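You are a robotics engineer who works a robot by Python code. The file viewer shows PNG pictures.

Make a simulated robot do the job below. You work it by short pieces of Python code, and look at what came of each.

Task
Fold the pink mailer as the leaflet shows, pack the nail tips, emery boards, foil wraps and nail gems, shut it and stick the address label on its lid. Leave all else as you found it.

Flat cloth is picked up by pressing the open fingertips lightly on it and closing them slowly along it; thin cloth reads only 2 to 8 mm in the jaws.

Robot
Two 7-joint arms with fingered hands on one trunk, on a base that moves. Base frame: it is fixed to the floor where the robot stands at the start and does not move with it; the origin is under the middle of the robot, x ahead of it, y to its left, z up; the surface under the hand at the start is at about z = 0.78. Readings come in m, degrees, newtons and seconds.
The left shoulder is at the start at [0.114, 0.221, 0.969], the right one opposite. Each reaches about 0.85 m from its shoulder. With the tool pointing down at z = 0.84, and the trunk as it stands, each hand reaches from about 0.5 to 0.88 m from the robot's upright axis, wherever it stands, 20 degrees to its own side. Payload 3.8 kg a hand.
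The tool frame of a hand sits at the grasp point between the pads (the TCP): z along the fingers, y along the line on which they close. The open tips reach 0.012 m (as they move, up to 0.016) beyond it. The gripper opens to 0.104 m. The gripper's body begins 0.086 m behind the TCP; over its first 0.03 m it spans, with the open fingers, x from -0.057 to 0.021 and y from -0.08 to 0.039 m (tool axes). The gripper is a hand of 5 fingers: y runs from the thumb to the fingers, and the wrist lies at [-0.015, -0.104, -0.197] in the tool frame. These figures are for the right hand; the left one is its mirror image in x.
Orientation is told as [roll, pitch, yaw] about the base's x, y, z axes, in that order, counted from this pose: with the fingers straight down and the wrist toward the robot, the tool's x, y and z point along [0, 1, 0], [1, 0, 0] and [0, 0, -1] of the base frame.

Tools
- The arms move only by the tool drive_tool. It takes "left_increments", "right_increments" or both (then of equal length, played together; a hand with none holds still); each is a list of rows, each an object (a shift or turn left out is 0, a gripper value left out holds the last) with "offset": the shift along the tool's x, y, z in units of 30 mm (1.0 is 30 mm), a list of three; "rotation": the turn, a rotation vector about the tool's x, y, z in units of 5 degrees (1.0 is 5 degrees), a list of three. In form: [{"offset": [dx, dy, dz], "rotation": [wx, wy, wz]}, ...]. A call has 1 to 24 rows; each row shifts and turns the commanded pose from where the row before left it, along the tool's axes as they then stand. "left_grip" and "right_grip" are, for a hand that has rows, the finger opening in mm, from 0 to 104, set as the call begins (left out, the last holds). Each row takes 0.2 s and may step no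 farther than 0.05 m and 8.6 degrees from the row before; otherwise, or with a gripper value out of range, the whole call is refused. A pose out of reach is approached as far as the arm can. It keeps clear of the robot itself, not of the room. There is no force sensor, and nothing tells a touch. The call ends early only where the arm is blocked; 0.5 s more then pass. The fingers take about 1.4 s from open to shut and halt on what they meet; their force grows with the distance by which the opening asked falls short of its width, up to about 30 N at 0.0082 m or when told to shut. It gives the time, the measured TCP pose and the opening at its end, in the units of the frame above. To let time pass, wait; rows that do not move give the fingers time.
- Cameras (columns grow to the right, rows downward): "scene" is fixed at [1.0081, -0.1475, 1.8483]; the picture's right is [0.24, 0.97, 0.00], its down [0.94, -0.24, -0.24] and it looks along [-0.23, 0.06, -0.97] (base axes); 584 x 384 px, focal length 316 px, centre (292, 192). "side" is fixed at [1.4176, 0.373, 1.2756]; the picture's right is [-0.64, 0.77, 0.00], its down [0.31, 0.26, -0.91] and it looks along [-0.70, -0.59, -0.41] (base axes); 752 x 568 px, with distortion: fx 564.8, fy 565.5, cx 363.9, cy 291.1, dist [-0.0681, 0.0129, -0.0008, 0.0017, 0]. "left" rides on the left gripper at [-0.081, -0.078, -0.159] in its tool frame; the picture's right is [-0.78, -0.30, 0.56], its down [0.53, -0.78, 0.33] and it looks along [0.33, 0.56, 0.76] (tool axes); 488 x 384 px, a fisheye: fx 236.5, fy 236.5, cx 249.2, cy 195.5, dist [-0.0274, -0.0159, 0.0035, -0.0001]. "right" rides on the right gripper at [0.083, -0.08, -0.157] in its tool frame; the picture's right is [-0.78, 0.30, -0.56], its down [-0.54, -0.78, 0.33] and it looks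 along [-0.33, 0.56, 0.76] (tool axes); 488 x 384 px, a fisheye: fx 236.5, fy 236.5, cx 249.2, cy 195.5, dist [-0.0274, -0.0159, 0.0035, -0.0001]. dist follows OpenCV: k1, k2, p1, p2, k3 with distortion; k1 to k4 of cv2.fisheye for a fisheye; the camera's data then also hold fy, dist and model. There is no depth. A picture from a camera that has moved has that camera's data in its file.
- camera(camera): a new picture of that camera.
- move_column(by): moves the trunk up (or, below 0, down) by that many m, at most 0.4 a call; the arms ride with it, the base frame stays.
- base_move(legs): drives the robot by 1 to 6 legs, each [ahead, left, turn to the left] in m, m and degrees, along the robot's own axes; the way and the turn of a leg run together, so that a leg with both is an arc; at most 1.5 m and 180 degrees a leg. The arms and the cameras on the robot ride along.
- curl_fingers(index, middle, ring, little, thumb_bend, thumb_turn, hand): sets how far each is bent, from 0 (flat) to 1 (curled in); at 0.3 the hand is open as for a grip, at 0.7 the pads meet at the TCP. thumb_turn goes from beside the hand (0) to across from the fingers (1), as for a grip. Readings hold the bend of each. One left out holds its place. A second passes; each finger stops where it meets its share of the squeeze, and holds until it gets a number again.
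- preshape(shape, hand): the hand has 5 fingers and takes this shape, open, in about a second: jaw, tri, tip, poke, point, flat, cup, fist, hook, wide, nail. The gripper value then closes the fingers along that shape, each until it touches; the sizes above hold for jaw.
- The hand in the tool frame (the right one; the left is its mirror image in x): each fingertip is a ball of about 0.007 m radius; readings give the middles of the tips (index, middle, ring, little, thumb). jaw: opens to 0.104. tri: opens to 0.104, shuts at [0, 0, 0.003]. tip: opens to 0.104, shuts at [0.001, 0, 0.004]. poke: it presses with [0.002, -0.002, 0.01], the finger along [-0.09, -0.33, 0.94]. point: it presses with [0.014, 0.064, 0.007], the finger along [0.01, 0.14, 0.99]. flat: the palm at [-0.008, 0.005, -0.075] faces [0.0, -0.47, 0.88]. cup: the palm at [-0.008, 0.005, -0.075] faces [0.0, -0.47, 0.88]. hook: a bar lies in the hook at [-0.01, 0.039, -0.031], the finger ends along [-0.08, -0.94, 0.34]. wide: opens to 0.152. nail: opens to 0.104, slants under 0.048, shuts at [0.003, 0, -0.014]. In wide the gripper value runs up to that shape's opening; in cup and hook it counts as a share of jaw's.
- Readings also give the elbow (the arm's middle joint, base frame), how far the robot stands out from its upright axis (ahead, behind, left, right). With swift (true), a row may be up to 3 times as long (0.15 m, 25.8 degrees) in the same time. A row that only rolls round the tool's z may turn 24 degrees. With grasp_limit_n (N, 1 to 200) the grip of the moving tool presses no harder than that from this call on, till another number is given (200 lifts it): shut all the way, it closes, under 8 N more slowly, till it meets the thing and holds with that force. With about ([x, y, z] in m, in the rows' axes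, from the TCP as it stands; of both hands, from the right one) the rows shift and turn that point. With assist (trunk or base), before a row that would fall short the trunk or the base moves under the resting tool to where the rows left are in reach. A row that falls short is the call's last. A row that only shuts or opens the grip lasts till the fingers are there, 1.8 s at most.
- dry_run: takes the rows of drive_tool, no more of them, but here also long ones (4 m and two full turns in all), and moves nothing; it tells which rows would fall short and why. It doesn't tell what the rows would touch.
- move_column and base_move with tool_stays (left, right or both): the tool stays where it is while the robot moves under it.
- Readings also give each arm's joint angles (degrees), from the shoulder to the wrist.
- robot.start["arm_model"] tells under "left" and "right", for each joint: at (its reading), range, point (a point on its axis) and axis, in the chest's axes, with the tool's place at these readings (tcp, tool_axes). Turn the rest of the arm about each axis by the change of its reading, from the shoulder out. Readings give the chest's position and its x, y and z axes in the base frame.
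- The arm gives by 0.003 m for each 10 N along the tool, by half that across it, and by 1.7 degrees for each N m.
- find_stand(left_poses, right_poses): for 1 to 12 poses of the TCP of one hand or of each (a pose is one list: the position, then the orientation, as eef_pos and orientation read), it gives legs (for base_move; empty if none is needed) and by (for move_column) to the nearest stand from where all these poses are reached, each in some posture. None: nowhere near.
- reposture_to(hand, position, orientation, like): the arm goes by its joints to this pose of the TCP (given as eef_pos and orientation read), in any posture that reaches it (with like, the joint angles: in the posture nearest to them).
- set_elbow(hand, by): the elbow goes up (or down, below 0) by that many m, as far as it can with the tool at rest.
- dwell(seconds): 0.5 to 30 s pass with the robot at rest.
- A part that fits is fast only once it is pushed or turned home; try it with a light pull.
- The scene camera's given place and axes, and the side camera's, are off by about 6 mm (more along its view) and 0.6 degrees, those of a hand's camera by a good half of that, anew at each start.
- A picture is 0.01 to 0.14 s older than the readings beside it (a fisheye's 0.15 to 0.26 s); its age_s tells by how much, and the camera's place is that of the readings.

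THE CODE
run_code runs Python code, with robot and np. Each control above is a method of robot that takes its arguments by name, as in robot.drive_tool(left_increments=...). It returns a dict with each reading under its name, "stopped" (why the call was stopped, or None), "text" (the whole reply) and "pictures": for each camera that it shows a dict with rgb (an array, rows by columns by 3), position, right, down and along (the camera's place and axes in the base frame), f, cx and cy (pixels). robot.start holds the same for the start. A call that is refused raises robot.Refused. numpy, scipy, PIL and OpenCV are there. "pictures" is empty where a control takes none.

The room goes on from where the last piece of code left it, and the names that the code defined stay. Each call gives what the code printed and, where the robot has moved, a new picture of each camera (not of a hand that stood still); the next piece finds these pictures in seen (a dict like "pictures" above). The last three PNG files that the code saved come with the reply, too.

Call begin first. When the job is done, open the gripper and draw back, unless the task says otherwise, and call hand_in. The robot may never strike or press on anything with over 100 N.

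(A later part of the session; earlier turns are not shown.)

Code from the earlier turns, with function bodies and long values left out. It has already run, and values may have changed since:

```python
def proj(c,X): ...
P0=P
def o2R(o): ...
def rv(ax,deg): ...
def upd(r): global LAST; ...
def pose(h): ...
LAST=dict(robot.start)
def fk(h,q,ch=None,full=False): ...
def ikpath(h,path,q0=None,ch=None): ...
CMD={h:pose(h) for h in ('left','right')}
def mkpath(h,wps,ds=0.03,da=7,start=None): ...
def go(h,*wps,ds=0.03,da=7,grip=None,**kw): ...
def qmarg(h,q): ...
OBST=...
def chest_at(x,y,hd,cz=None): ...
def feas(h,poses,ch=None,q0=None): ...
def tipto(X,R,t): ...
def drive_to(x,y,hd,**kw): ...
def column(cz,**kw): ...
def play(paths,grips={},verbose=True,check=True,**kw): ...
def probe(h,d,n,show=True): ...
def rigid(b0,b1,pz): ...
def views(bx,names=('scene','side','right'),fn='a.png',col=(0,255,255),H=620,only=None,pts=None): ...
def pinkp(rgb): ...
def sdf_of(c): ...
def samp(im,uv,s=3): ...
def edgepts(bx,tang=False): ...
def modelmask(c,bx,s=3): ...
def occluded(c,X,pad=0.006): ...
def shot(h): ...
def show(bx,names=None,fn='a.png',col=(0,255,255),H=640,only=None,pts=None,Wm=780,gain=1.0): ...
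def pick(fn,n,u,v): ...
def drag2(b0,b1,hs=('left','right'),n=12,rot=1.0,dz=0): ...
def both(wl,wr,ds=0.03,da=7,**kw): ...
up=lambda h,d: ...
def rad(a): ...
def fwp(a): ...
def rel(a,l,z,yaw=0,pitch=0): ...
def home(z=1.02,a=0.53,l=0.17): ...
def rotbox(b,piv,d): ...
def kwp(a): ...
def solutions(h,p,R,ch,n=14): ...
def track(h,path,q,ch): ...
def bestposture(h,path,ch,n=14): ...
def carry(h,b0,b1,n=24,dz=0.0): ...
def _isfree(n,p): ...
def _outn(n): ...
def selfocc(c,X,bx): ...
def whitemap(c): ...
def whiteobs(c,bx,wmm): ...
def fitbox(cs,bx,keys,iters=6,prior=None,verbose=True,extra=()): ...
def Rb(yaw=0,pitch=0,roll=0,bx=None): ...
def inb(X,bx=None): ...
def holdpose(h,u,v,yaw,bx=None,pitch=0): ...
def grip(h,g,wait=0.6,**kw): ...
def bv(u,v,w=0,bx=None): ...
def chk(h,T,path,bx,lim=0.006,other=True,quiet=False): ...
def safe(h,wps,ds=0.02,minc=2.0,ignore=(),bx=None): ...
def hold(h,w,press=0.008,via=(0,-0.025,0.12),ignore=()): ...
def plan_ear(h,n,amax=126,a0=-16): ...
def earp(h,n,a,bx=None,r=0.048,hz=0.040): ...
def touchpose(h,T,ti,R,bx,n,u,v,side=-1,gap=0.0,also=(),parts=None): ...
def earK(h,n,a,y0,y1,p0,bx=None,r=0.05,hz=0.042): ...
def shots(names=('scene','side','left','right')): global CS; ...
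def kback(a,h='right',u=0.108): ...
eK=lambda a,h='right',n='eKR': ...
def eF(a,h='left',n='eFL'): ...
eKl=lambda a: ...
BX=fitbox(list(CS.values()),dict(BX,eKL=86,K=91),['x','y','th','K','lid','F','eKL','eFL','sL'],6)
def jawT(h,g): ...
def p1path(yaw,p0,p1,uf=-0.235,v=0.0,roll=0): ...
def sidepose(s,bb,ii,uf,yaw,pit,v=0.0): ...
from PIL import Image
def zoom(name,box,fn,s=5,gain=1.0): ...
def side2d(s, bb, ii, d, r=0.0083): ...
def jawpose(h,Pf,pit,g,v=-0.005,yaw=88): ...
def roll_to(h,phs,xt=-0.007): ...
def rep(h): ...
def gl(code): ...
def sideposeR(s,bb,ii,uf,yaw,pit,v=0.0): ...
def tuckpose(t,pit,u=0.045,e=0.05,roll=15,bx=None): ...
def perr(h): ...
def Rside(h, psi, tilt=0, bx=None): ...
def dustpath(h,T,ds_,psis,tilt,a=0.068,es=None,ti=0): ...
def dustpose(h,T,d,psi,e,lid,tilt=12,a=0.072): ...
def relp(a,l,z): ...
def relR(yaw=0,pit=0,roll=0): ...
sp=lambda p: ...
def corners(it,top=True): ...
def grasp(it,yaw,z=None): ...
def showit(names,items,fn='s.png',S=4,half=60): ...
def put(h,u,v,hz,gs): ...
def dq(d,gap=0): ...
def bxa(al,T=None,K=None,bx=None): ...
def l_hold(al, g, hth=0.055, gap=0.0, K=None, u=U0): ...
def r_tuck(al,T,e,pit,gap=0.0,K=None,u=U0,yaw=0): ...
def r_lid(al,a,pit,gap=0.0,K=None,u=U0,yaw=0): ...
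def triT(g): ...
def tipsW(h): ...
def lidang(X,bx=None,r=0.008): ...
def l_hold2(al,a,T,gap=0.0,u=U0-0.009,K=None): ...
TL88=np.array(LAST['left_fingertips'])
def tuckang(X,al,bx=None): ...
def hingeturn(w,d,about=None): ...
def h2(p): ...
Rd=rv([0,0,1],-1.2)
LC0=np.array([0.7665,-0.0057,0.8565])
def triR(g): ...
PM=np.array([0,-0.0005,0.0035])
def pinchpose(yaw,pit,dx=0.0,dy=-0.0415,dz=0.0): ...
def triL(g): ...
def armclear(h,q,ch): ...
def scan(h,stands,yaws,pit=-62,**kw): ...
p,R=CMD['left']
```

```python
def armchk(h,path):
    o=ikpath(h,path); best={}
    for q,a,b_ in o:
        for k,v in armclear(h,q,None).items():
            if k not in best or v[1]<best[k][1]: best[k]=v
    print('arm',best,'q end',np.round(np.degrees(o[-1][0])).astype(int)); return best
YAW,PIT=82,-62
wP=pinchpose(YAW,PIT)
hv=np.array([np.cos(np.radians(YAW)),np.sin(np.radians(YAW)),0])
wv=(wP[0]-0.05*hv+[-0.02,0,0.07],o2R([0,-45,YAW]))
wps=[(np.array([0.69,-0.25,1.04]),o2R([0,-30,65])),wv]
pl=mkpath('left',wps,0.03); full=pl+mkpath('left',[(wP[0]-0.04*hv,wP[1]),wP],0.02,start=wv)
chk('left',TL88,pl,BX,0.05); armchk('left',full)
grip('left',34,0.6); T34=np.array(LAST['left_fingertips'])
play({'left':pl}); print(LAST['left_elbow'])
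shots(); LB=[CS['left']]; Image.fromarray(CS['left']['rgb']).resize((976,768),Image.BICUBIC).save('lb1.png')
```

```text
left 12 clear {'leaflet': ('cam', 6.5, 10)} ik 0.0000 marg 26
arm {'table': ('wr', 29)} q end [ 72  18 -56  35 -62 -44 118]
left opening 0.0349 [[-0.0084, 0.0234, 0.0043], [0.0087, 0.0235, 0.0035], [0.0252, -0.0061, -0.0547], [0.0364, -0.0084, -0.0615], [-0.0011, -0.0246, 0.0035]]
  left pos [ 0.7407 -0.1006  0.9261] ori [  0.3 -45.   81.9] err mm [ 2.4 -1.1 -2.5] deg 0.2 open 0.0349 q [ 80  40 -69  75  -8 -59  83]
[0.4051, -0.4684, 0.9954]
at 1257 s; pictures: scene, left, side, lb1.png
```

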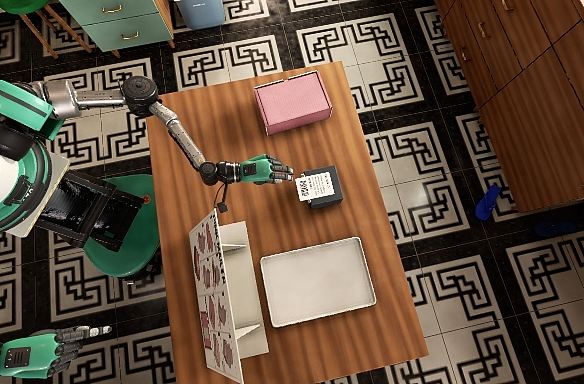

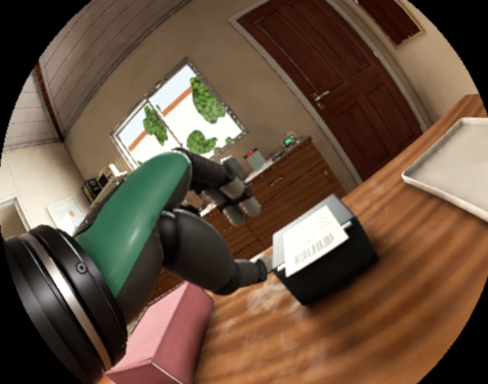

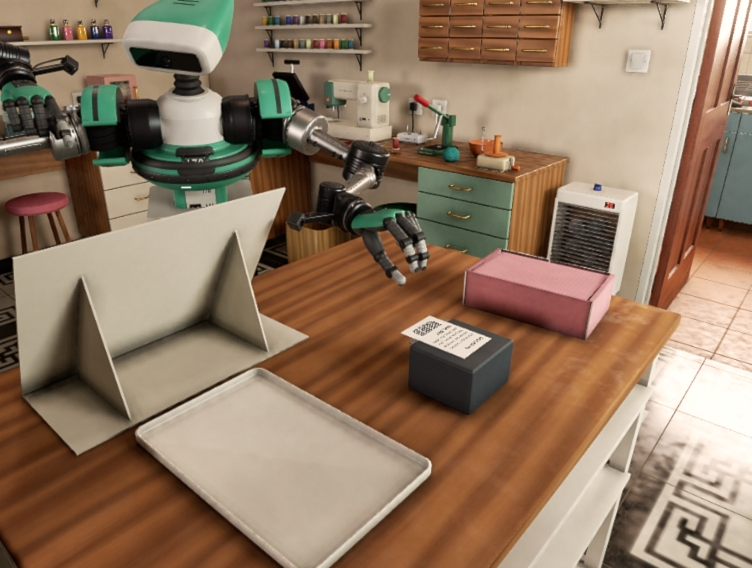

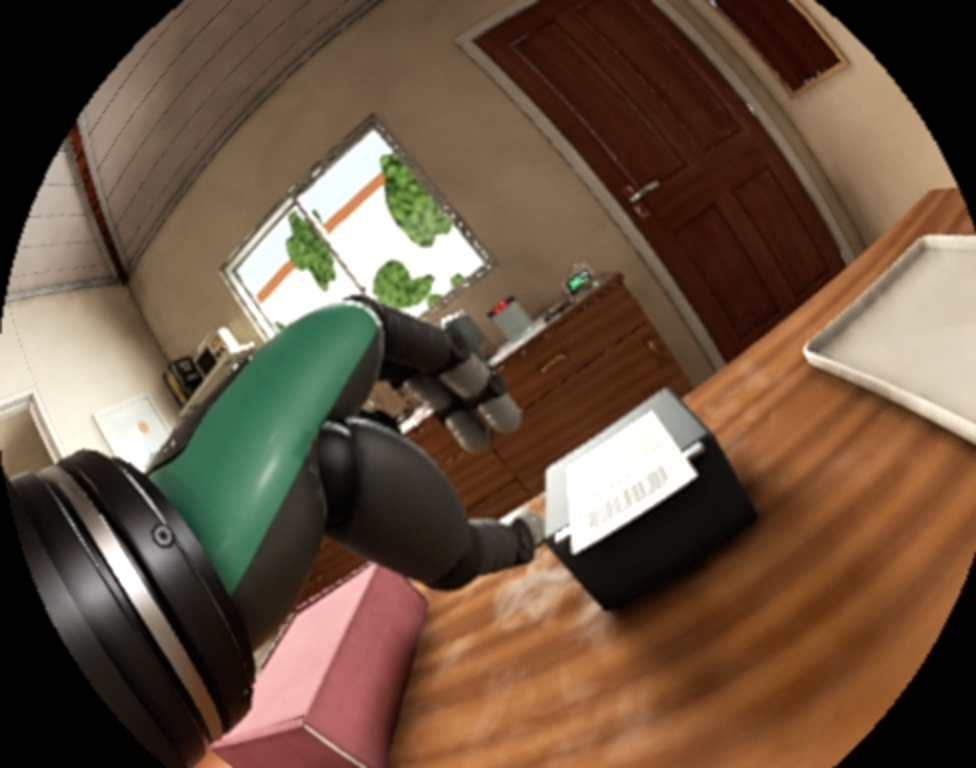

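```python
from PIL import ImageDraw
LW,LL=0.075,0.112
def labcorn(C,R): return np.array([C+R@np.array([sx*LW/2,sy*LL/2,0]) for sx,sy in((-1,-1),(1,-1),(1,1),(-1,1))])
def drawpolys(c,polys,fn,s=6,m=25,gain=1.0,pts=(),ret=False):
    uv=np.vstack([np.array(proj(c,np.array(P))).reshape(-1,2) for P in polys]); H,W=c['rgb'].shape[:2]
    x0,y0=np.maximum(np.floor(uv.min(0)-m),0).astype(int); x1,y1=np.minimum(np.ceil(uv.max(0)+m),[W,H]).astype(int)
    s=min(s,max(1,int(900/max(x1-x0,y1-y0))))
    im=Image.fromarray(np.clip(c['rgb'][y0:y1,x0:x1]*float(gain),0,255).astype(np.uint8)).resize(((x1-x0)*s,(y1-y0)*s),Image.BICUBIC); d=ImageDraw.Draw(im)
    for P,col in zip(polys,[(255,0,0),(0,255,255),(255,255,0),(0,255,0)]*3):
        P=np.array(P); Q=np.vstack([np.linspace(P[i],P[(i+1)%len(P)],8) for i in range(len(P))])
        q=(np.array(proj(c,Q)).reshape(-1,2)-[x0,y0]+0.5)*s; d.line([tuple(x) for x in q],fill=col,width=1)
    for X in pts:
        q=(np.array(proj(c,np.array([X]))).reshape(2)-[x0,y0]+0.5)*s; d.ellipse([q[0]-3,q[1]-3,q[0]+3,q[1]+3],outline=(0,255,0))
    if ret: return im
    im.save(fn); return (x0,y0,s)
def boxpoly(k,z):
    Ro,to,lo,hi=OBST[k]; return [to+Ro@np.array([x,y,z*hi[2]]) for x,y in((0,0),(hi[0],0),(hi[0],hi[1]),(0,hi[1]))]
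print(drawpolys(CS['left'],[labcorn(LC0,Rd),boxpoly('disp',1),boxpoly('disp',0),boxpoly('bar',1)],'z1.png',pts=tipsW('left')[[0,1,4]],m=45))
a=P0['side']['rgb'][180:460,0:320].astype(float); b_=CS['side']['rgb'][180:460,0:320].astype(float)
Image.fromarray(np.dstack([a.mean(2),b_.mean(2),b_.mean(2)]).astype(np.uint8)).resize((960,840),Image.BICUBIC).save('z0.png')
```

```text
(np.int64(223), np.int64(147), 4)
at 1257 s; pictures: z1.png, z0.png
```

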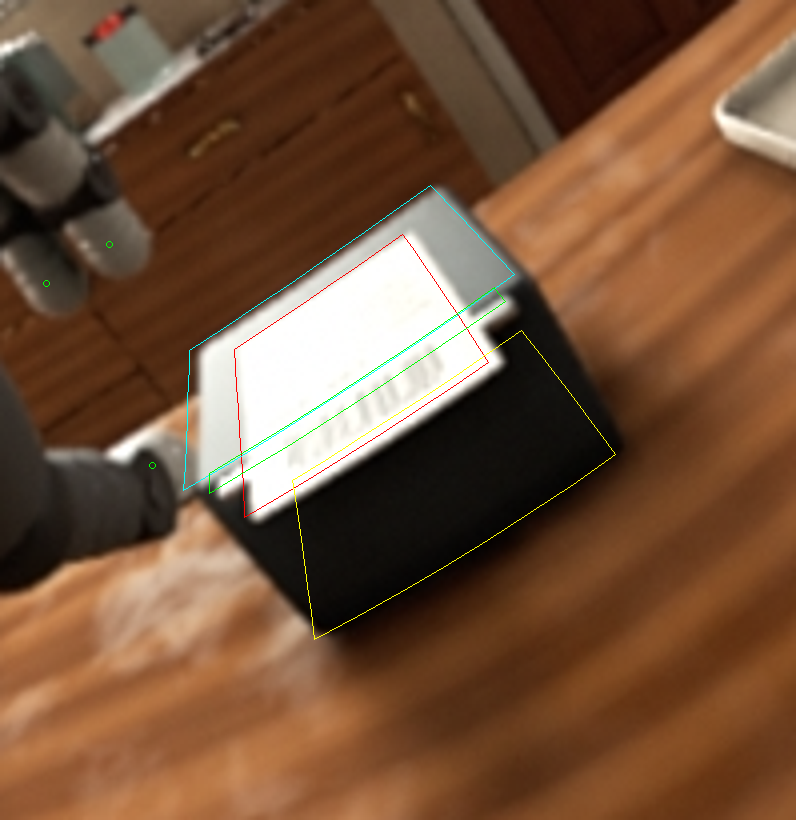

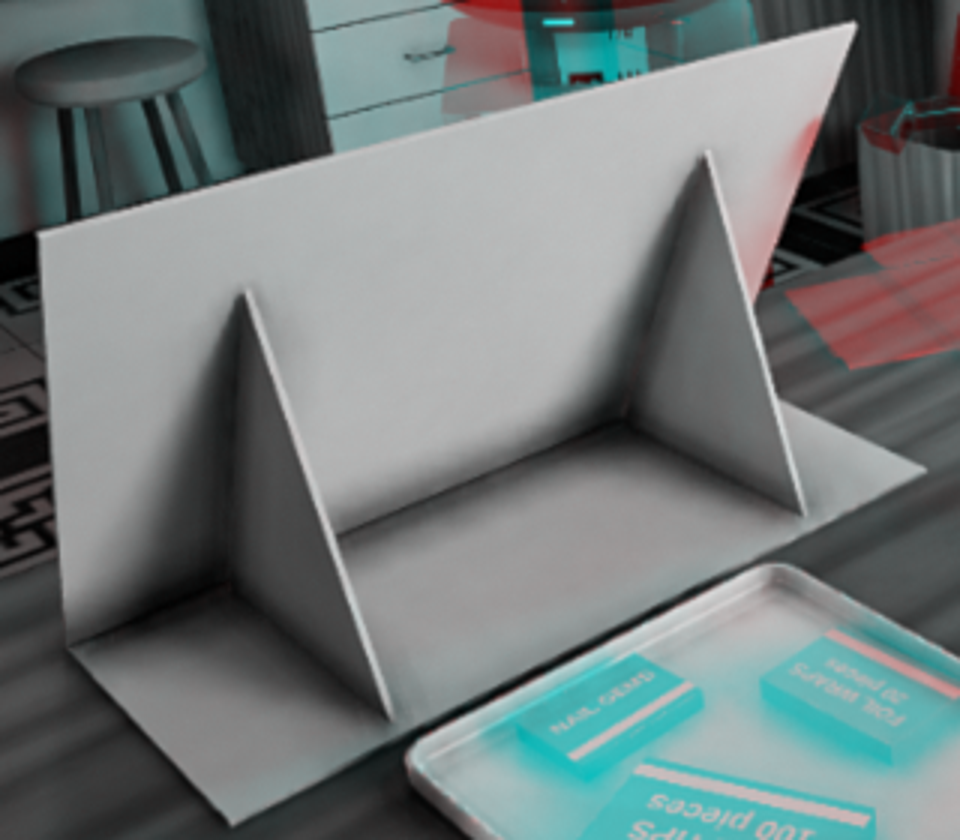

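```python
from scipy.optimize import least_squares
def zuv(p,z): return ((p[0])/z[2]+z[0]-0.5,(p[1])/z[2]+z[1]-0.5)
z=(223,147,4)
obsL=[(CS['left'],i,zuv(p,z)) for i,p in enumerate([(254,523),(505,366),(415,231),(240,350)])]
def fitlab(obs,C0,R0_,free=(0,1,2)):
    def f(x):
        d=np.zeros(6); d[list(free)]=x; 
        Rr=R0_@rv(d[3:]/(np.linalg.norm(d[3:])+1e-12),np.degrees(np.linalg.norm(d[3:]))) if np.linalg.norm(d[3:])>0 else R0_
        P=labcorn(C0+d[:3],Rr); f.out=(C0+d[:3],Rr)
        return np.concatenate([np.array(proj(c,P[[i]])).reshape(2)-uv for c,i,uv in obs])
    r=least_squares(f,np.zeros(len(free))+1e-6,x_scale=0.01); res=f(r.x); return f.out[0],f.out[1],res
for fr in((0,1),(0,1,2)):
    C,Rr,res=fitlab(obsL,LC0,Rd,fr); print(np.round((C-LC0)*1000,1),np.round(res,1))
wpre=(wP[0]-0.035*hv+[0.002,0,0.0],wP[1])
pl=mkpath('left',[(wpre[0]+[-0.008,-0.005,0.03],o2R([0,-55,YAW])),wpre],0.015,5)
b_=chk('left',T34,pl,BX,0.04); armchk('left',pl)
assert min(v[1] for v in b_.values())>12
play({'left':pl}); print(LAST['left_elbow'])
shots(); LB.append(CS['left'])
print(drawpolys(CS['left'],[labcorn(LC0,Rd),boxpoly('disp',1),boxpoly('disp',0),boxpoly('bar',1)],'z1.png',pts=tipsW('left')[[0,1,4]],m=35,gain=1.3))
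```

```text
[ 2.9 -5.6  0. ] [ 0.3  0.  -0.  -0.3 -0.5  0.7  0.4  0.2]
[ 3.1 -7.5  1.1] [ 0.   0.2  0.2 -0.5 -0.5  0.4  0.2  0. ]
left 6 clear {'leaflet': ('cam', 19.8, 0), 'bar': ('middle3', 31.4, 5), 'disp': ('middle3', 39.5, 5)} ik 0.0000 marg 49
arm {'table': ('wr', 29)} q end [ 66  25 -57  54 -54 -51 109]
  left pos [ 0.7621 -0.0847  0.8569] ori [  0.2 -61.8  81.6] err mm [-0.3 -0.  -1.7] deg 0.3 open 0.0349 q [ 73  28 -74  54 -43 -56 114]
[0.4586, -0.4868, 0.9494]
(np.int64(185), np.int64(158), 4)
at 1259 s; pictures: scene, left, side, z1.png
```

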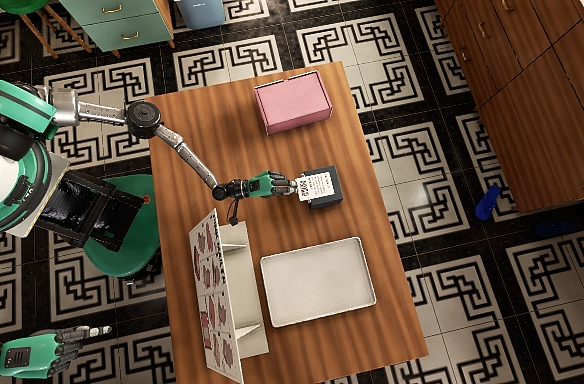

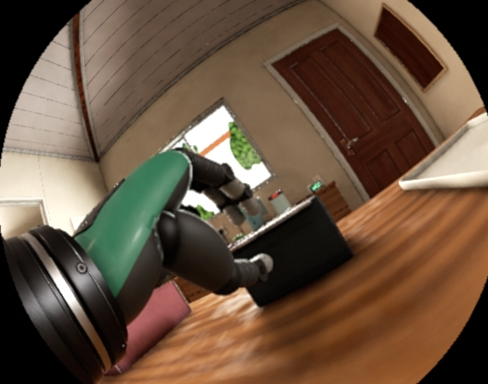

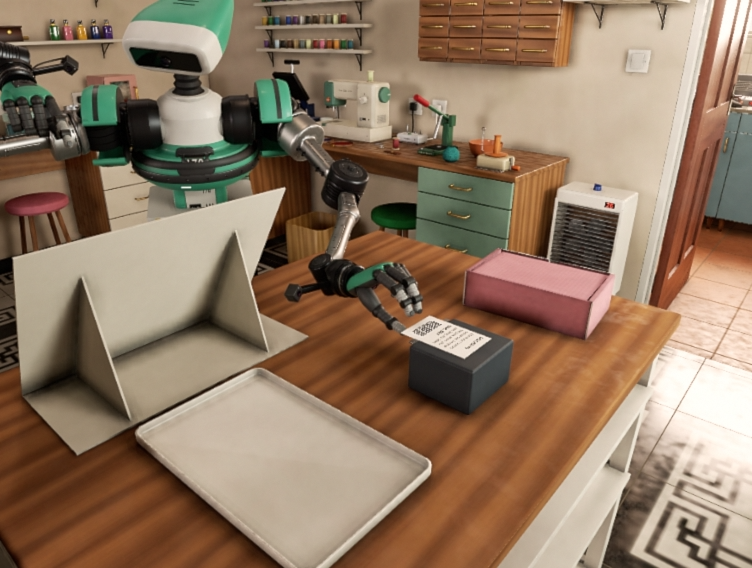

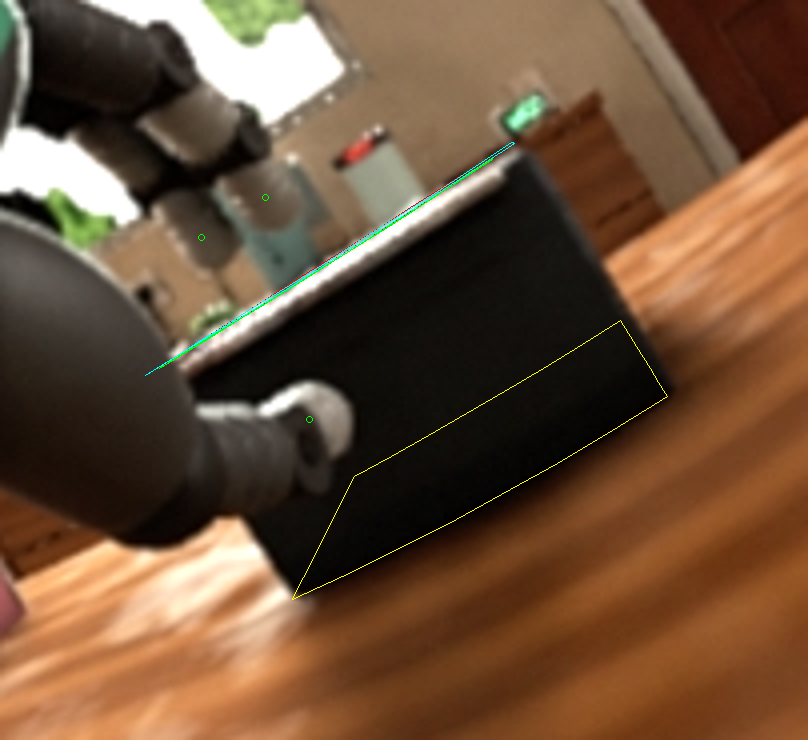

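```python
W=tipsW('left'); print(np.round(W[[0,1,4]],4))
print(drawpolys(CS['side'],[labcorn(LC0,Rd)],'z1.png',s=8,pts=W[[0,1,4]],m=28,gain=1.2))
print(drawpolys(CS['scene'],[labcorn(LC0,Rd)],'z0.png',s=12,pts=W[[0,1,4]],m=20,gain=1.2))
```

```text
[[ 0.7725 -0.0713  0.8753]
 [ 0.7554 -0.0695  0.8758]
 [ 0.7618 -0.0934  0.8334]]
(np.int64(374), np.int64(287), 6)
(np.int64(275), np.int64(151), 11)
at 1259 s; pictures: z1.png, z0.png
```

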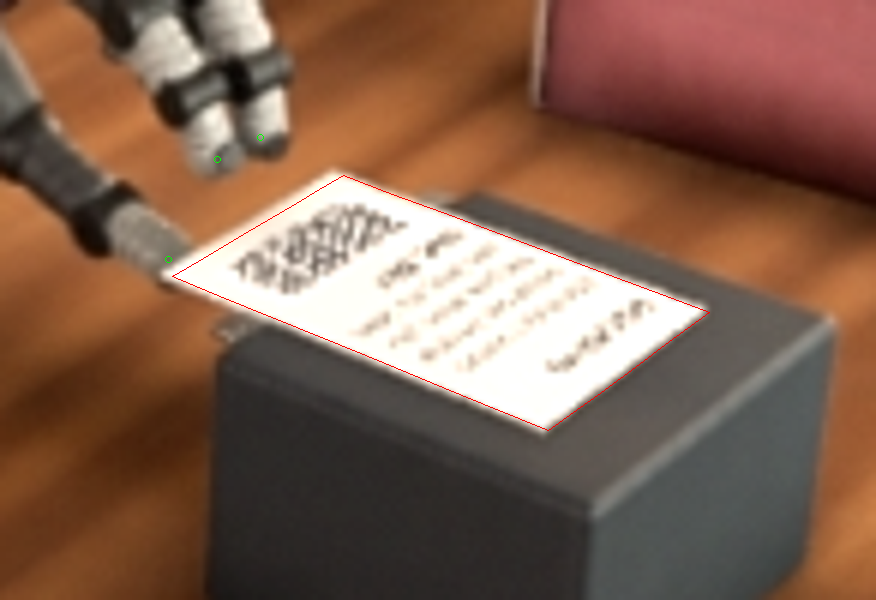

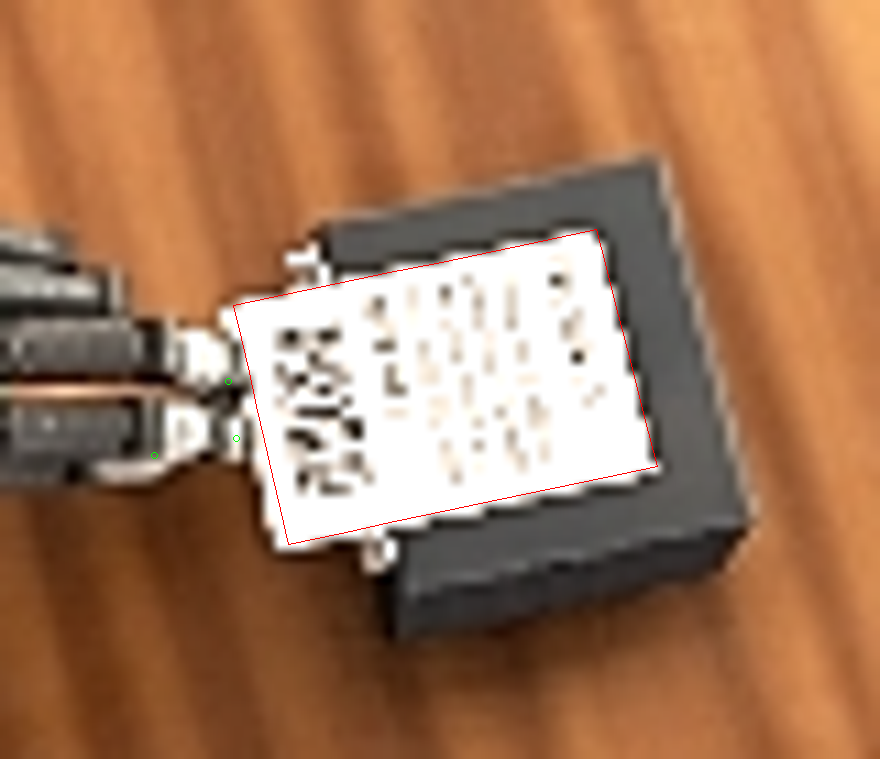

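```python
dO=np.array([0.003,-0.004,-0.0005]); LC0=LC0+dO
for k in('disp','bar'): OBST[k]=(OBST[k][0],OBST[k][1]+dO,OBST[k][2],OBST[k][3])
wP=pinchpose(YAW,PIT,dy=-0.041)
go('left',(wP[0]-0.015*hv+[0,0,0.0015],wP[1]),(wP[0]+[0,0,0.0015],wP[1]),ds=0.006)
upd(robot.dwell(seconds=0.5))
p,R=pose('left'); print('pinch point - label',np.round((p+R@PM-LC0)@Rd*1000,1))
shots(); W=tipsW('left')
print(drawpolys(CS['left'],[labcorn(LC0,Rd),boxpoly('disp',1),boxpoly('disp',0),boxpoly('bar',1)],'z1.png',pts=W[[0,1,4]],m=25,gain=1.3))
print(drawpolys(CS['side'],[labcorn(LC0-dO,Rd)],'z0.png',s=8,pts=W[[0,1,4]],m=28,gain=1.2))
```

```text
left pos [ 0.7698 -0.0541  0.8582] ori [  0.4 -61.8  81.4] err mm [ 1.6 -0.6 -1.4] deg 0.4 open 0.0349 q [ 77  21 -74  37 -47 -49 120]
pinch point - label [  1.3 -41.4   0.3]
(np.int64(182), np.int64(171), 4)
(np.int64(374), np.int64(287), 6)
at 1262 s; pictures: scene, left, side, z1.png, z0.png
```

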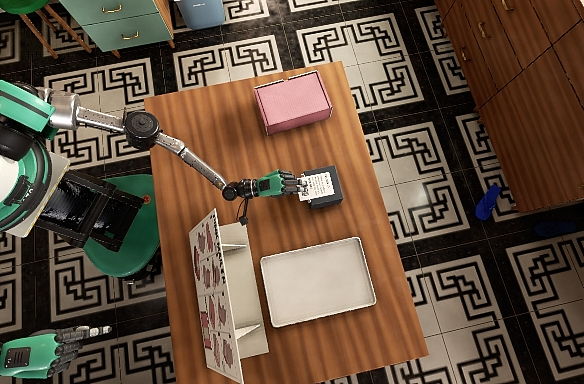

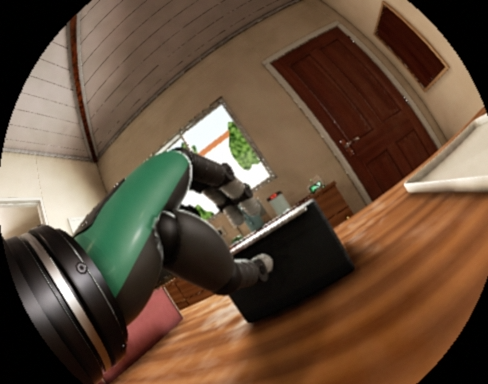

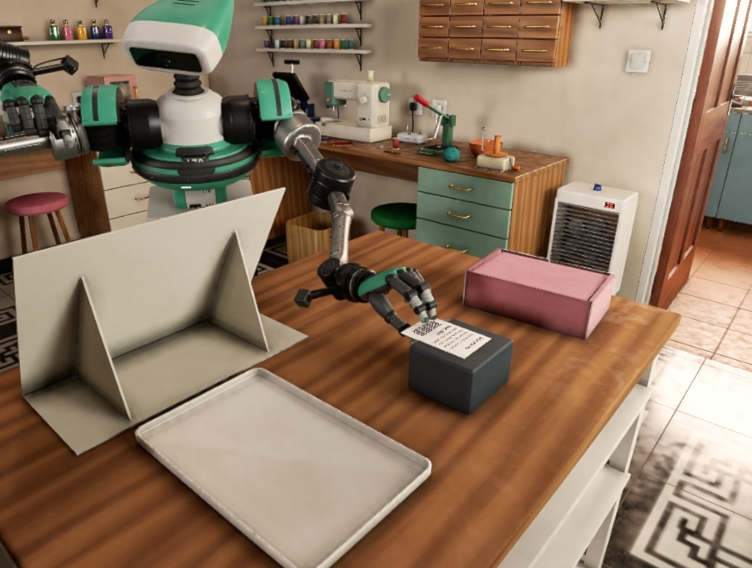

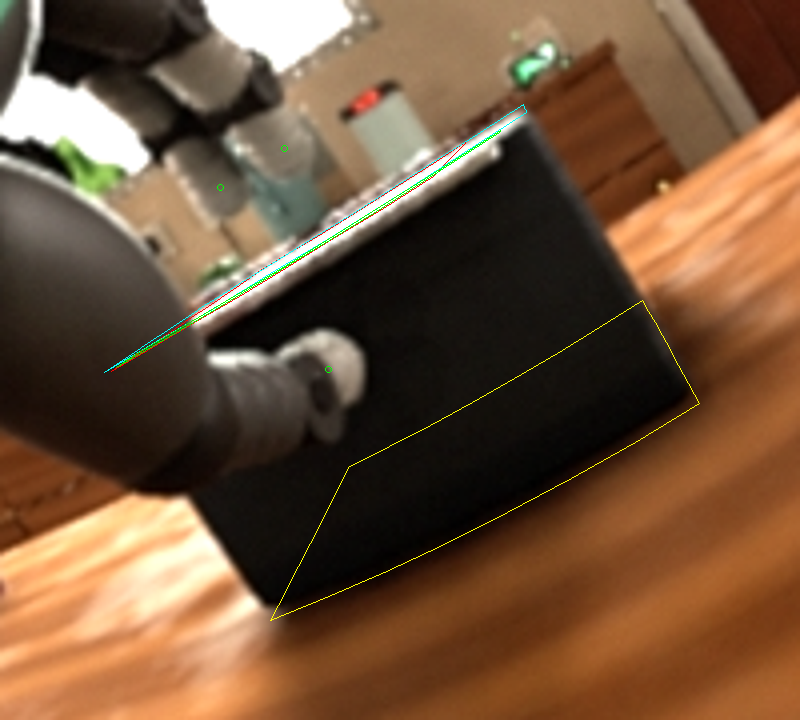

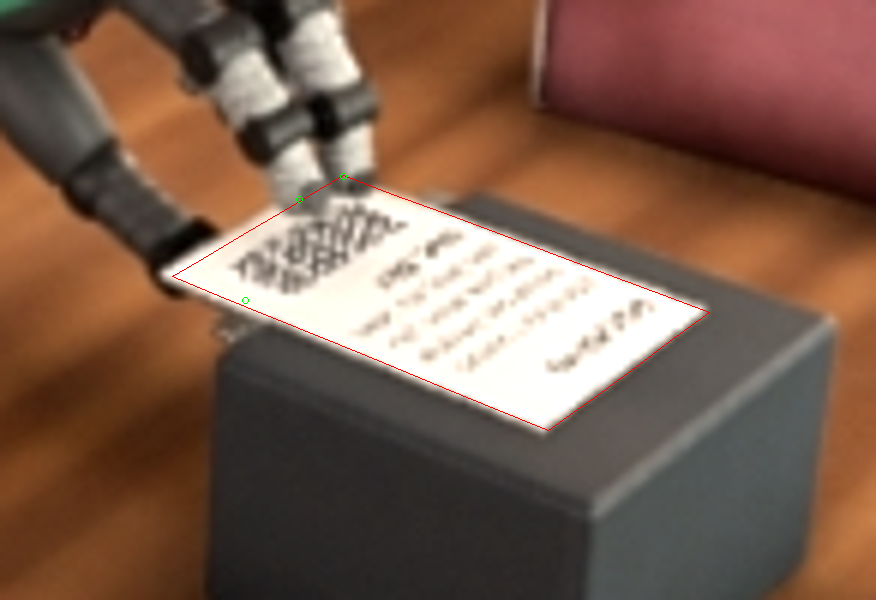

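```python
grip('left',14,0.5,grasp_limit_n=10)
grip('left',0,0.8)
print(perr('left'))
shots(); W=tipsW('left'); print(np.round((W[[0,1,4]]-LC0)@Rd*1000,1))
print(drawpolys(CS['left'],[labcorn(LC0,Rd)],'z1.png',pts=W[[0,1,4]],m=45,gain=1.3))
print(drawpolys(CS['side'],[labcorn(LC0-dO,Rd)],'z0.png',s=8,m=28,gain=1.1))
```

```text
left opening 0.0128 [[-0.0088, 0.014, 0.0045], [0.0094, 0.0139, 0.0045], [0.0246, -0.0073, -0.0551], [0.0369, -0.0087, -0.0615], [0.0006, -0.0162, 0.0028]]
left opening 0.0 [[-0.008, 0.007, 0.0049], [0.0086, 0.0073, 0.0041], [0.0251, -0.0079, -0.0624], [0.0358, -0.0083, -0.0674], [-0.0004, -0.0055, 0.0024]]
[ 0.5561  0.0188 -1.3846]
[[  9.  -37.2   6.2]
 [ -7.6 -35.8   6.8]
 [ -0.4 -43.8  -4.6]]
(np.int64(164), np.int64(161), 5)
(np.int64(374), np.int64(287), 6)
at 1266 s; pictures: scene, left, side, z1.png, z0.png
```

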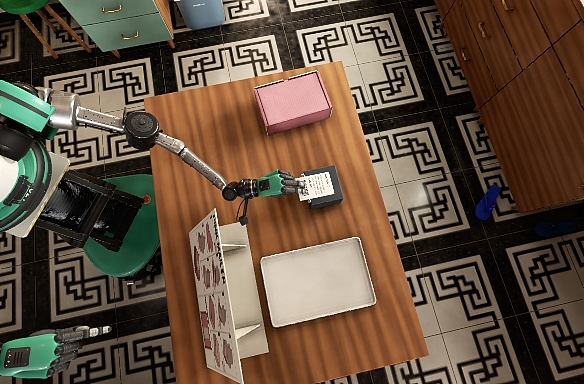

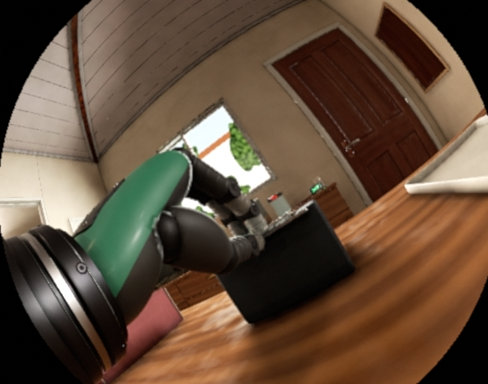

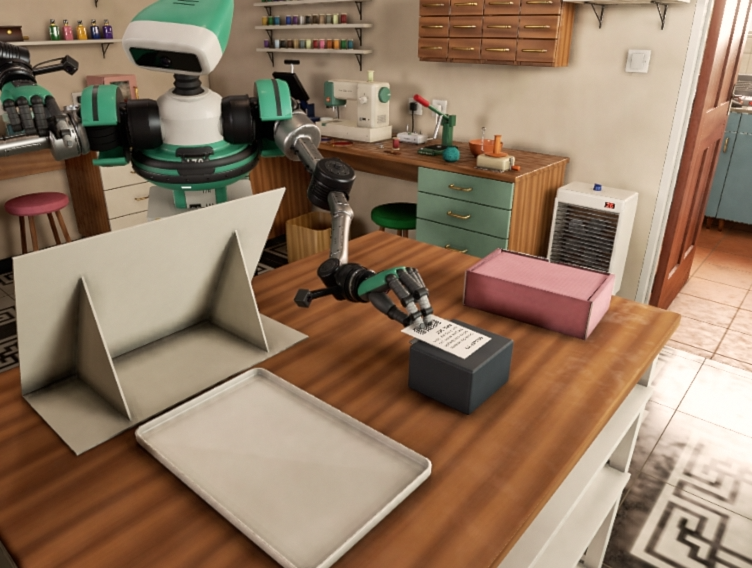

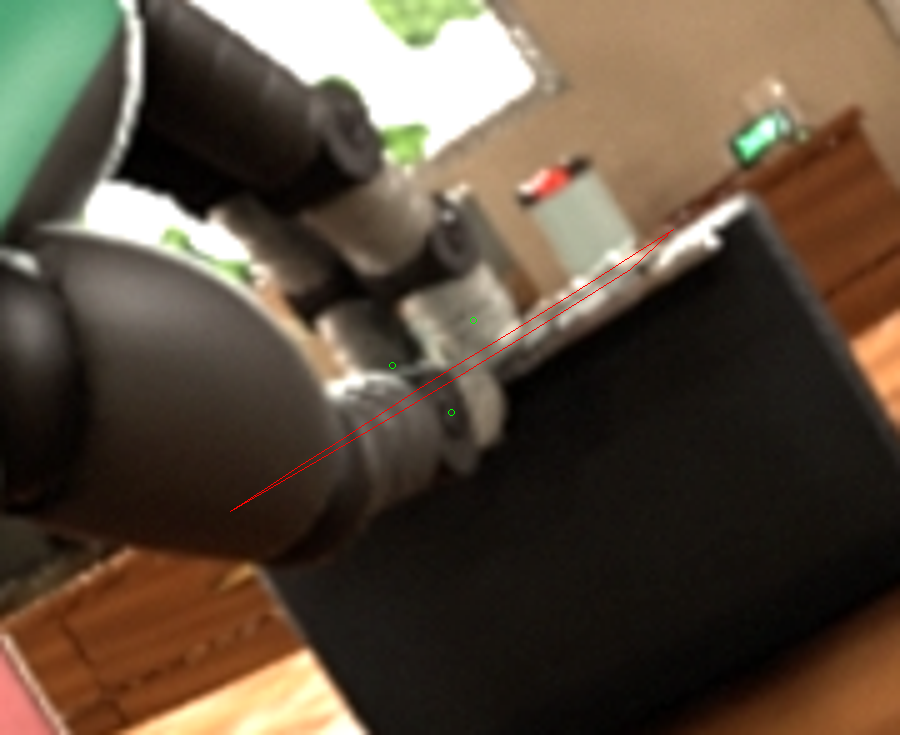

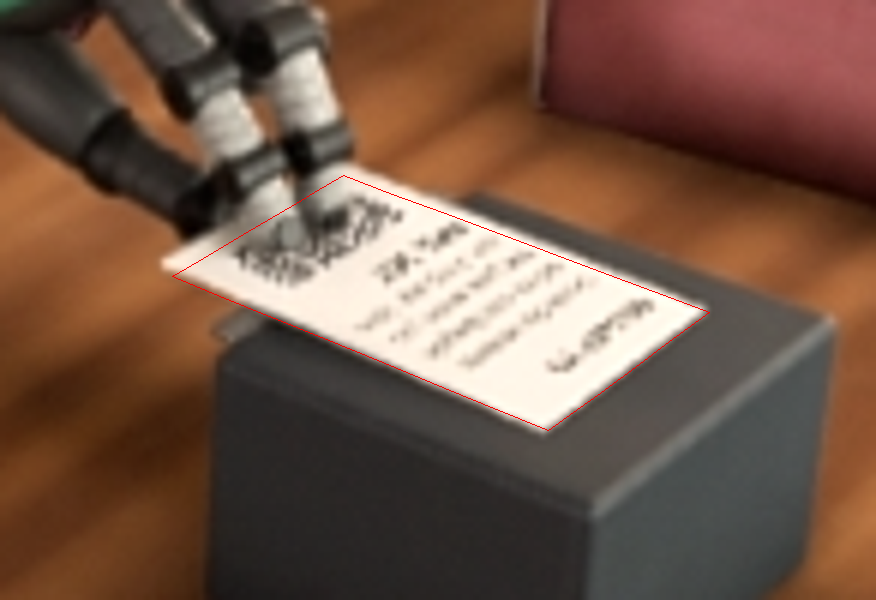

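```python
p,R=CMD['left']
go('left',(p+[0,-0.001,0.012],R),ds=0.002)
shots(); W=tipsW('left'); print(LAST['left_fingertips'],perr('left'))
print(drawpolys(CS['left'],[labcorn(LC0,Rd)],'z1.png',pts=W[[0,1,4]],m=45,gain=1.3))
print(drawpolys(CS['side'],[labcorn(LC0-dO,Rd)],'z0.png',s=8,m=28,gain=1.1))
```

```text
left pos [ 0.7689 -0.0553  0.8699] ori [  0.3 -61.9  81.6] err mm [ 0.7 -0.8 -1.7] deg 0.2 open 0.0 q [ 77  23 -74  41 -46 -49 118]
[[-0.008, 0.007, 0.0049], [0.0091, 0.0067, 0.0031], [0.0249, -0.0051, -0.0651], [0.0362, -0.0063, -0.0696], [0.0, -0.005, 0.0032]] [ 0.6561 -0.6812 -1.5846]
(np.int64(169), np.int64(168), 5)
(np.int64(374), np.int64(287), 6)
at 1269 s; pictures: scene, left, side, z1.png, z0.png
```

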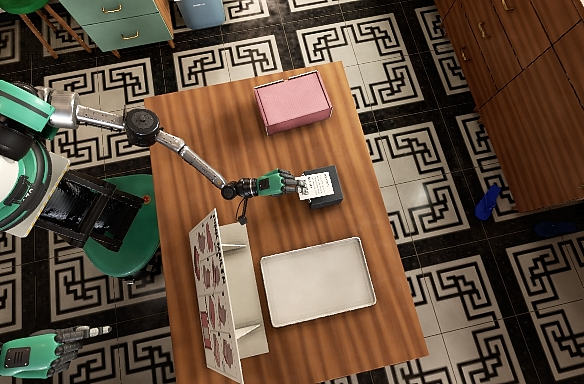

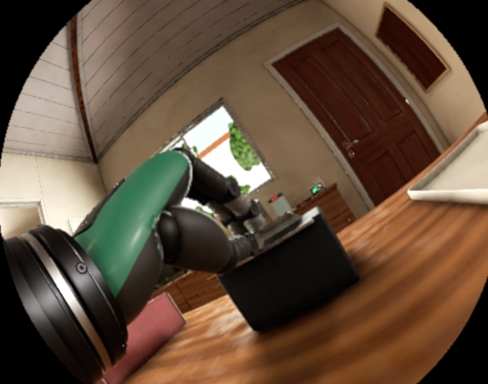

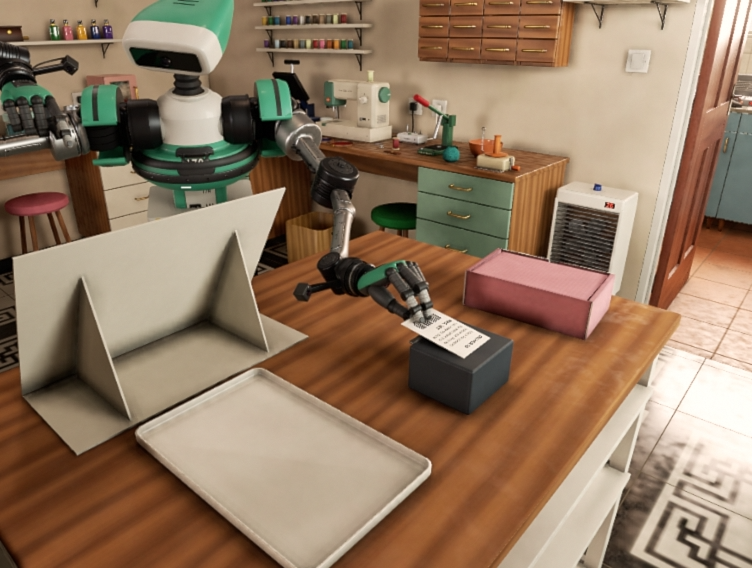

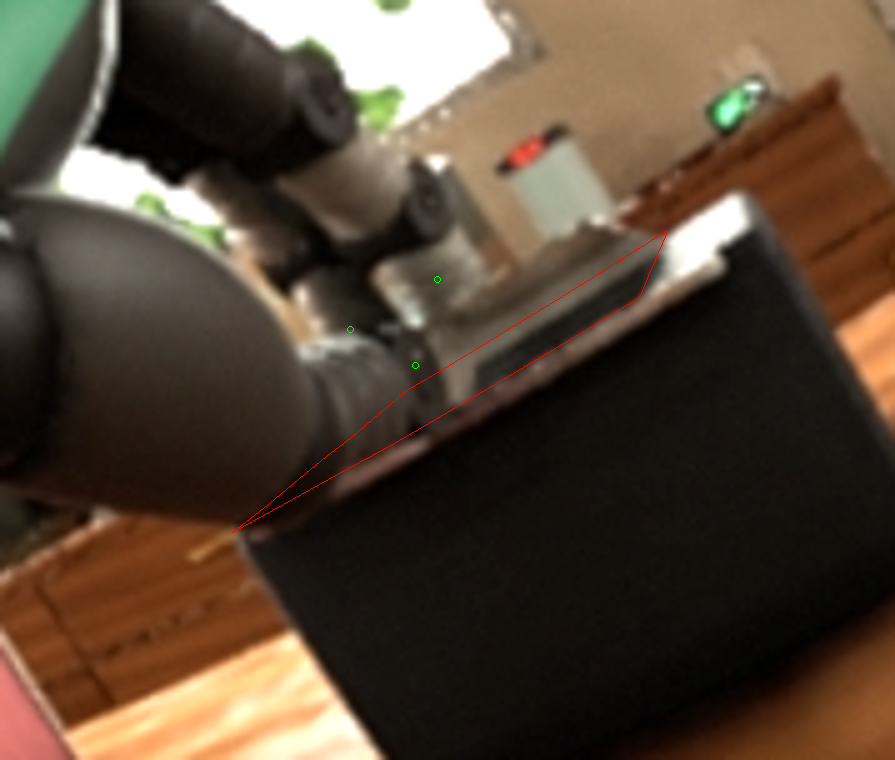

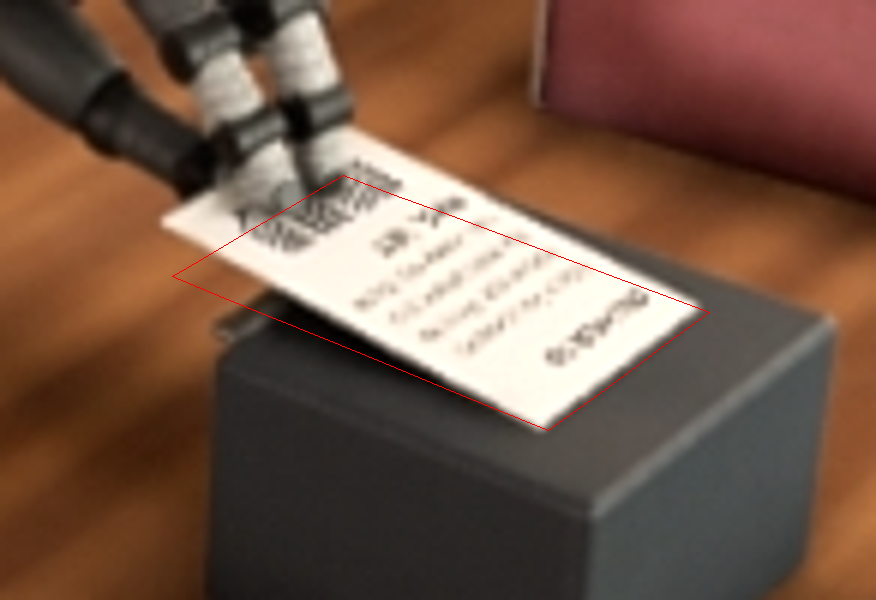

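```python
p,R=CMD['left']
pl=mkpath('left',[(p+[0,0.002,0.015],R),(p+[0,0.005,0.03],R)],0.003)
play({'left':pl})
shots(); print(LAST['left_fingertips'],perr('left'))
print(drawpolys(CS['side'],[labcorn(LC0-dO,Rd)],'z0.png',s=8,m=45,gain=1.1))
pl=mkpath('left',[(p+[0,0.01,0.05],R),(p+[0,0.014,0.08],R)],0.005)
b_=chk('left',LAST['left_fingertips'],pl,BX,0.04)
play({'left':pl})
shots(); print(LAST['left_fingertips'],perr('left'))
zoom('side',(370,230,520,370),'z1.png',6,1.0)
zoom('left',(180,150,380,330),'z2.png',5,1.4)
```

```text
left pos [ 0.7686 -0.0499  0.8991] ori [  0.3 -61.8  81.6] err mm [ 0.4 -0.4 -2.5] deg 0.3 open 0.0 q [ 80  25 -74  44 -41 -49 113]
[[-0.0088, 0.0058, 0.0039], [0.0094, 0.0071, 0.0041], [0.0249, -0.0051, -0.0651], [0.0362, -0.0063, -0.0696], [0.0011, -0.004, 0.0019]] [ 0.5561 -0.4812 -2.8846]
(np.int64(357), np.int64(270), 5)
left 12 clear {'bar': ('thumb3', 39.1, 0)} ik 0.0000 marg 42
  left pos [ 0.769  -0.0404  0.9495] ori [  0.3 -61.7  81.6] err mm [ 0.8  0.1 -2.1] deg 0.4 open 0.0 q [ 83  27 -71  48 -37 -48 106]
[[-0.0087, 0.006, 0.0036], [0.0098, 0.0058, 0.003], [0.0249, -0.0051, -0.0651], [0.0362, -0.0063, -0.0696], [0.0002, -0.0038, 0.0023]] [ 0.8561 -0.0812 -2.2846]
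at 1275 s; pictures: scene, left, side, z0.png, z1.png, z2.png
```

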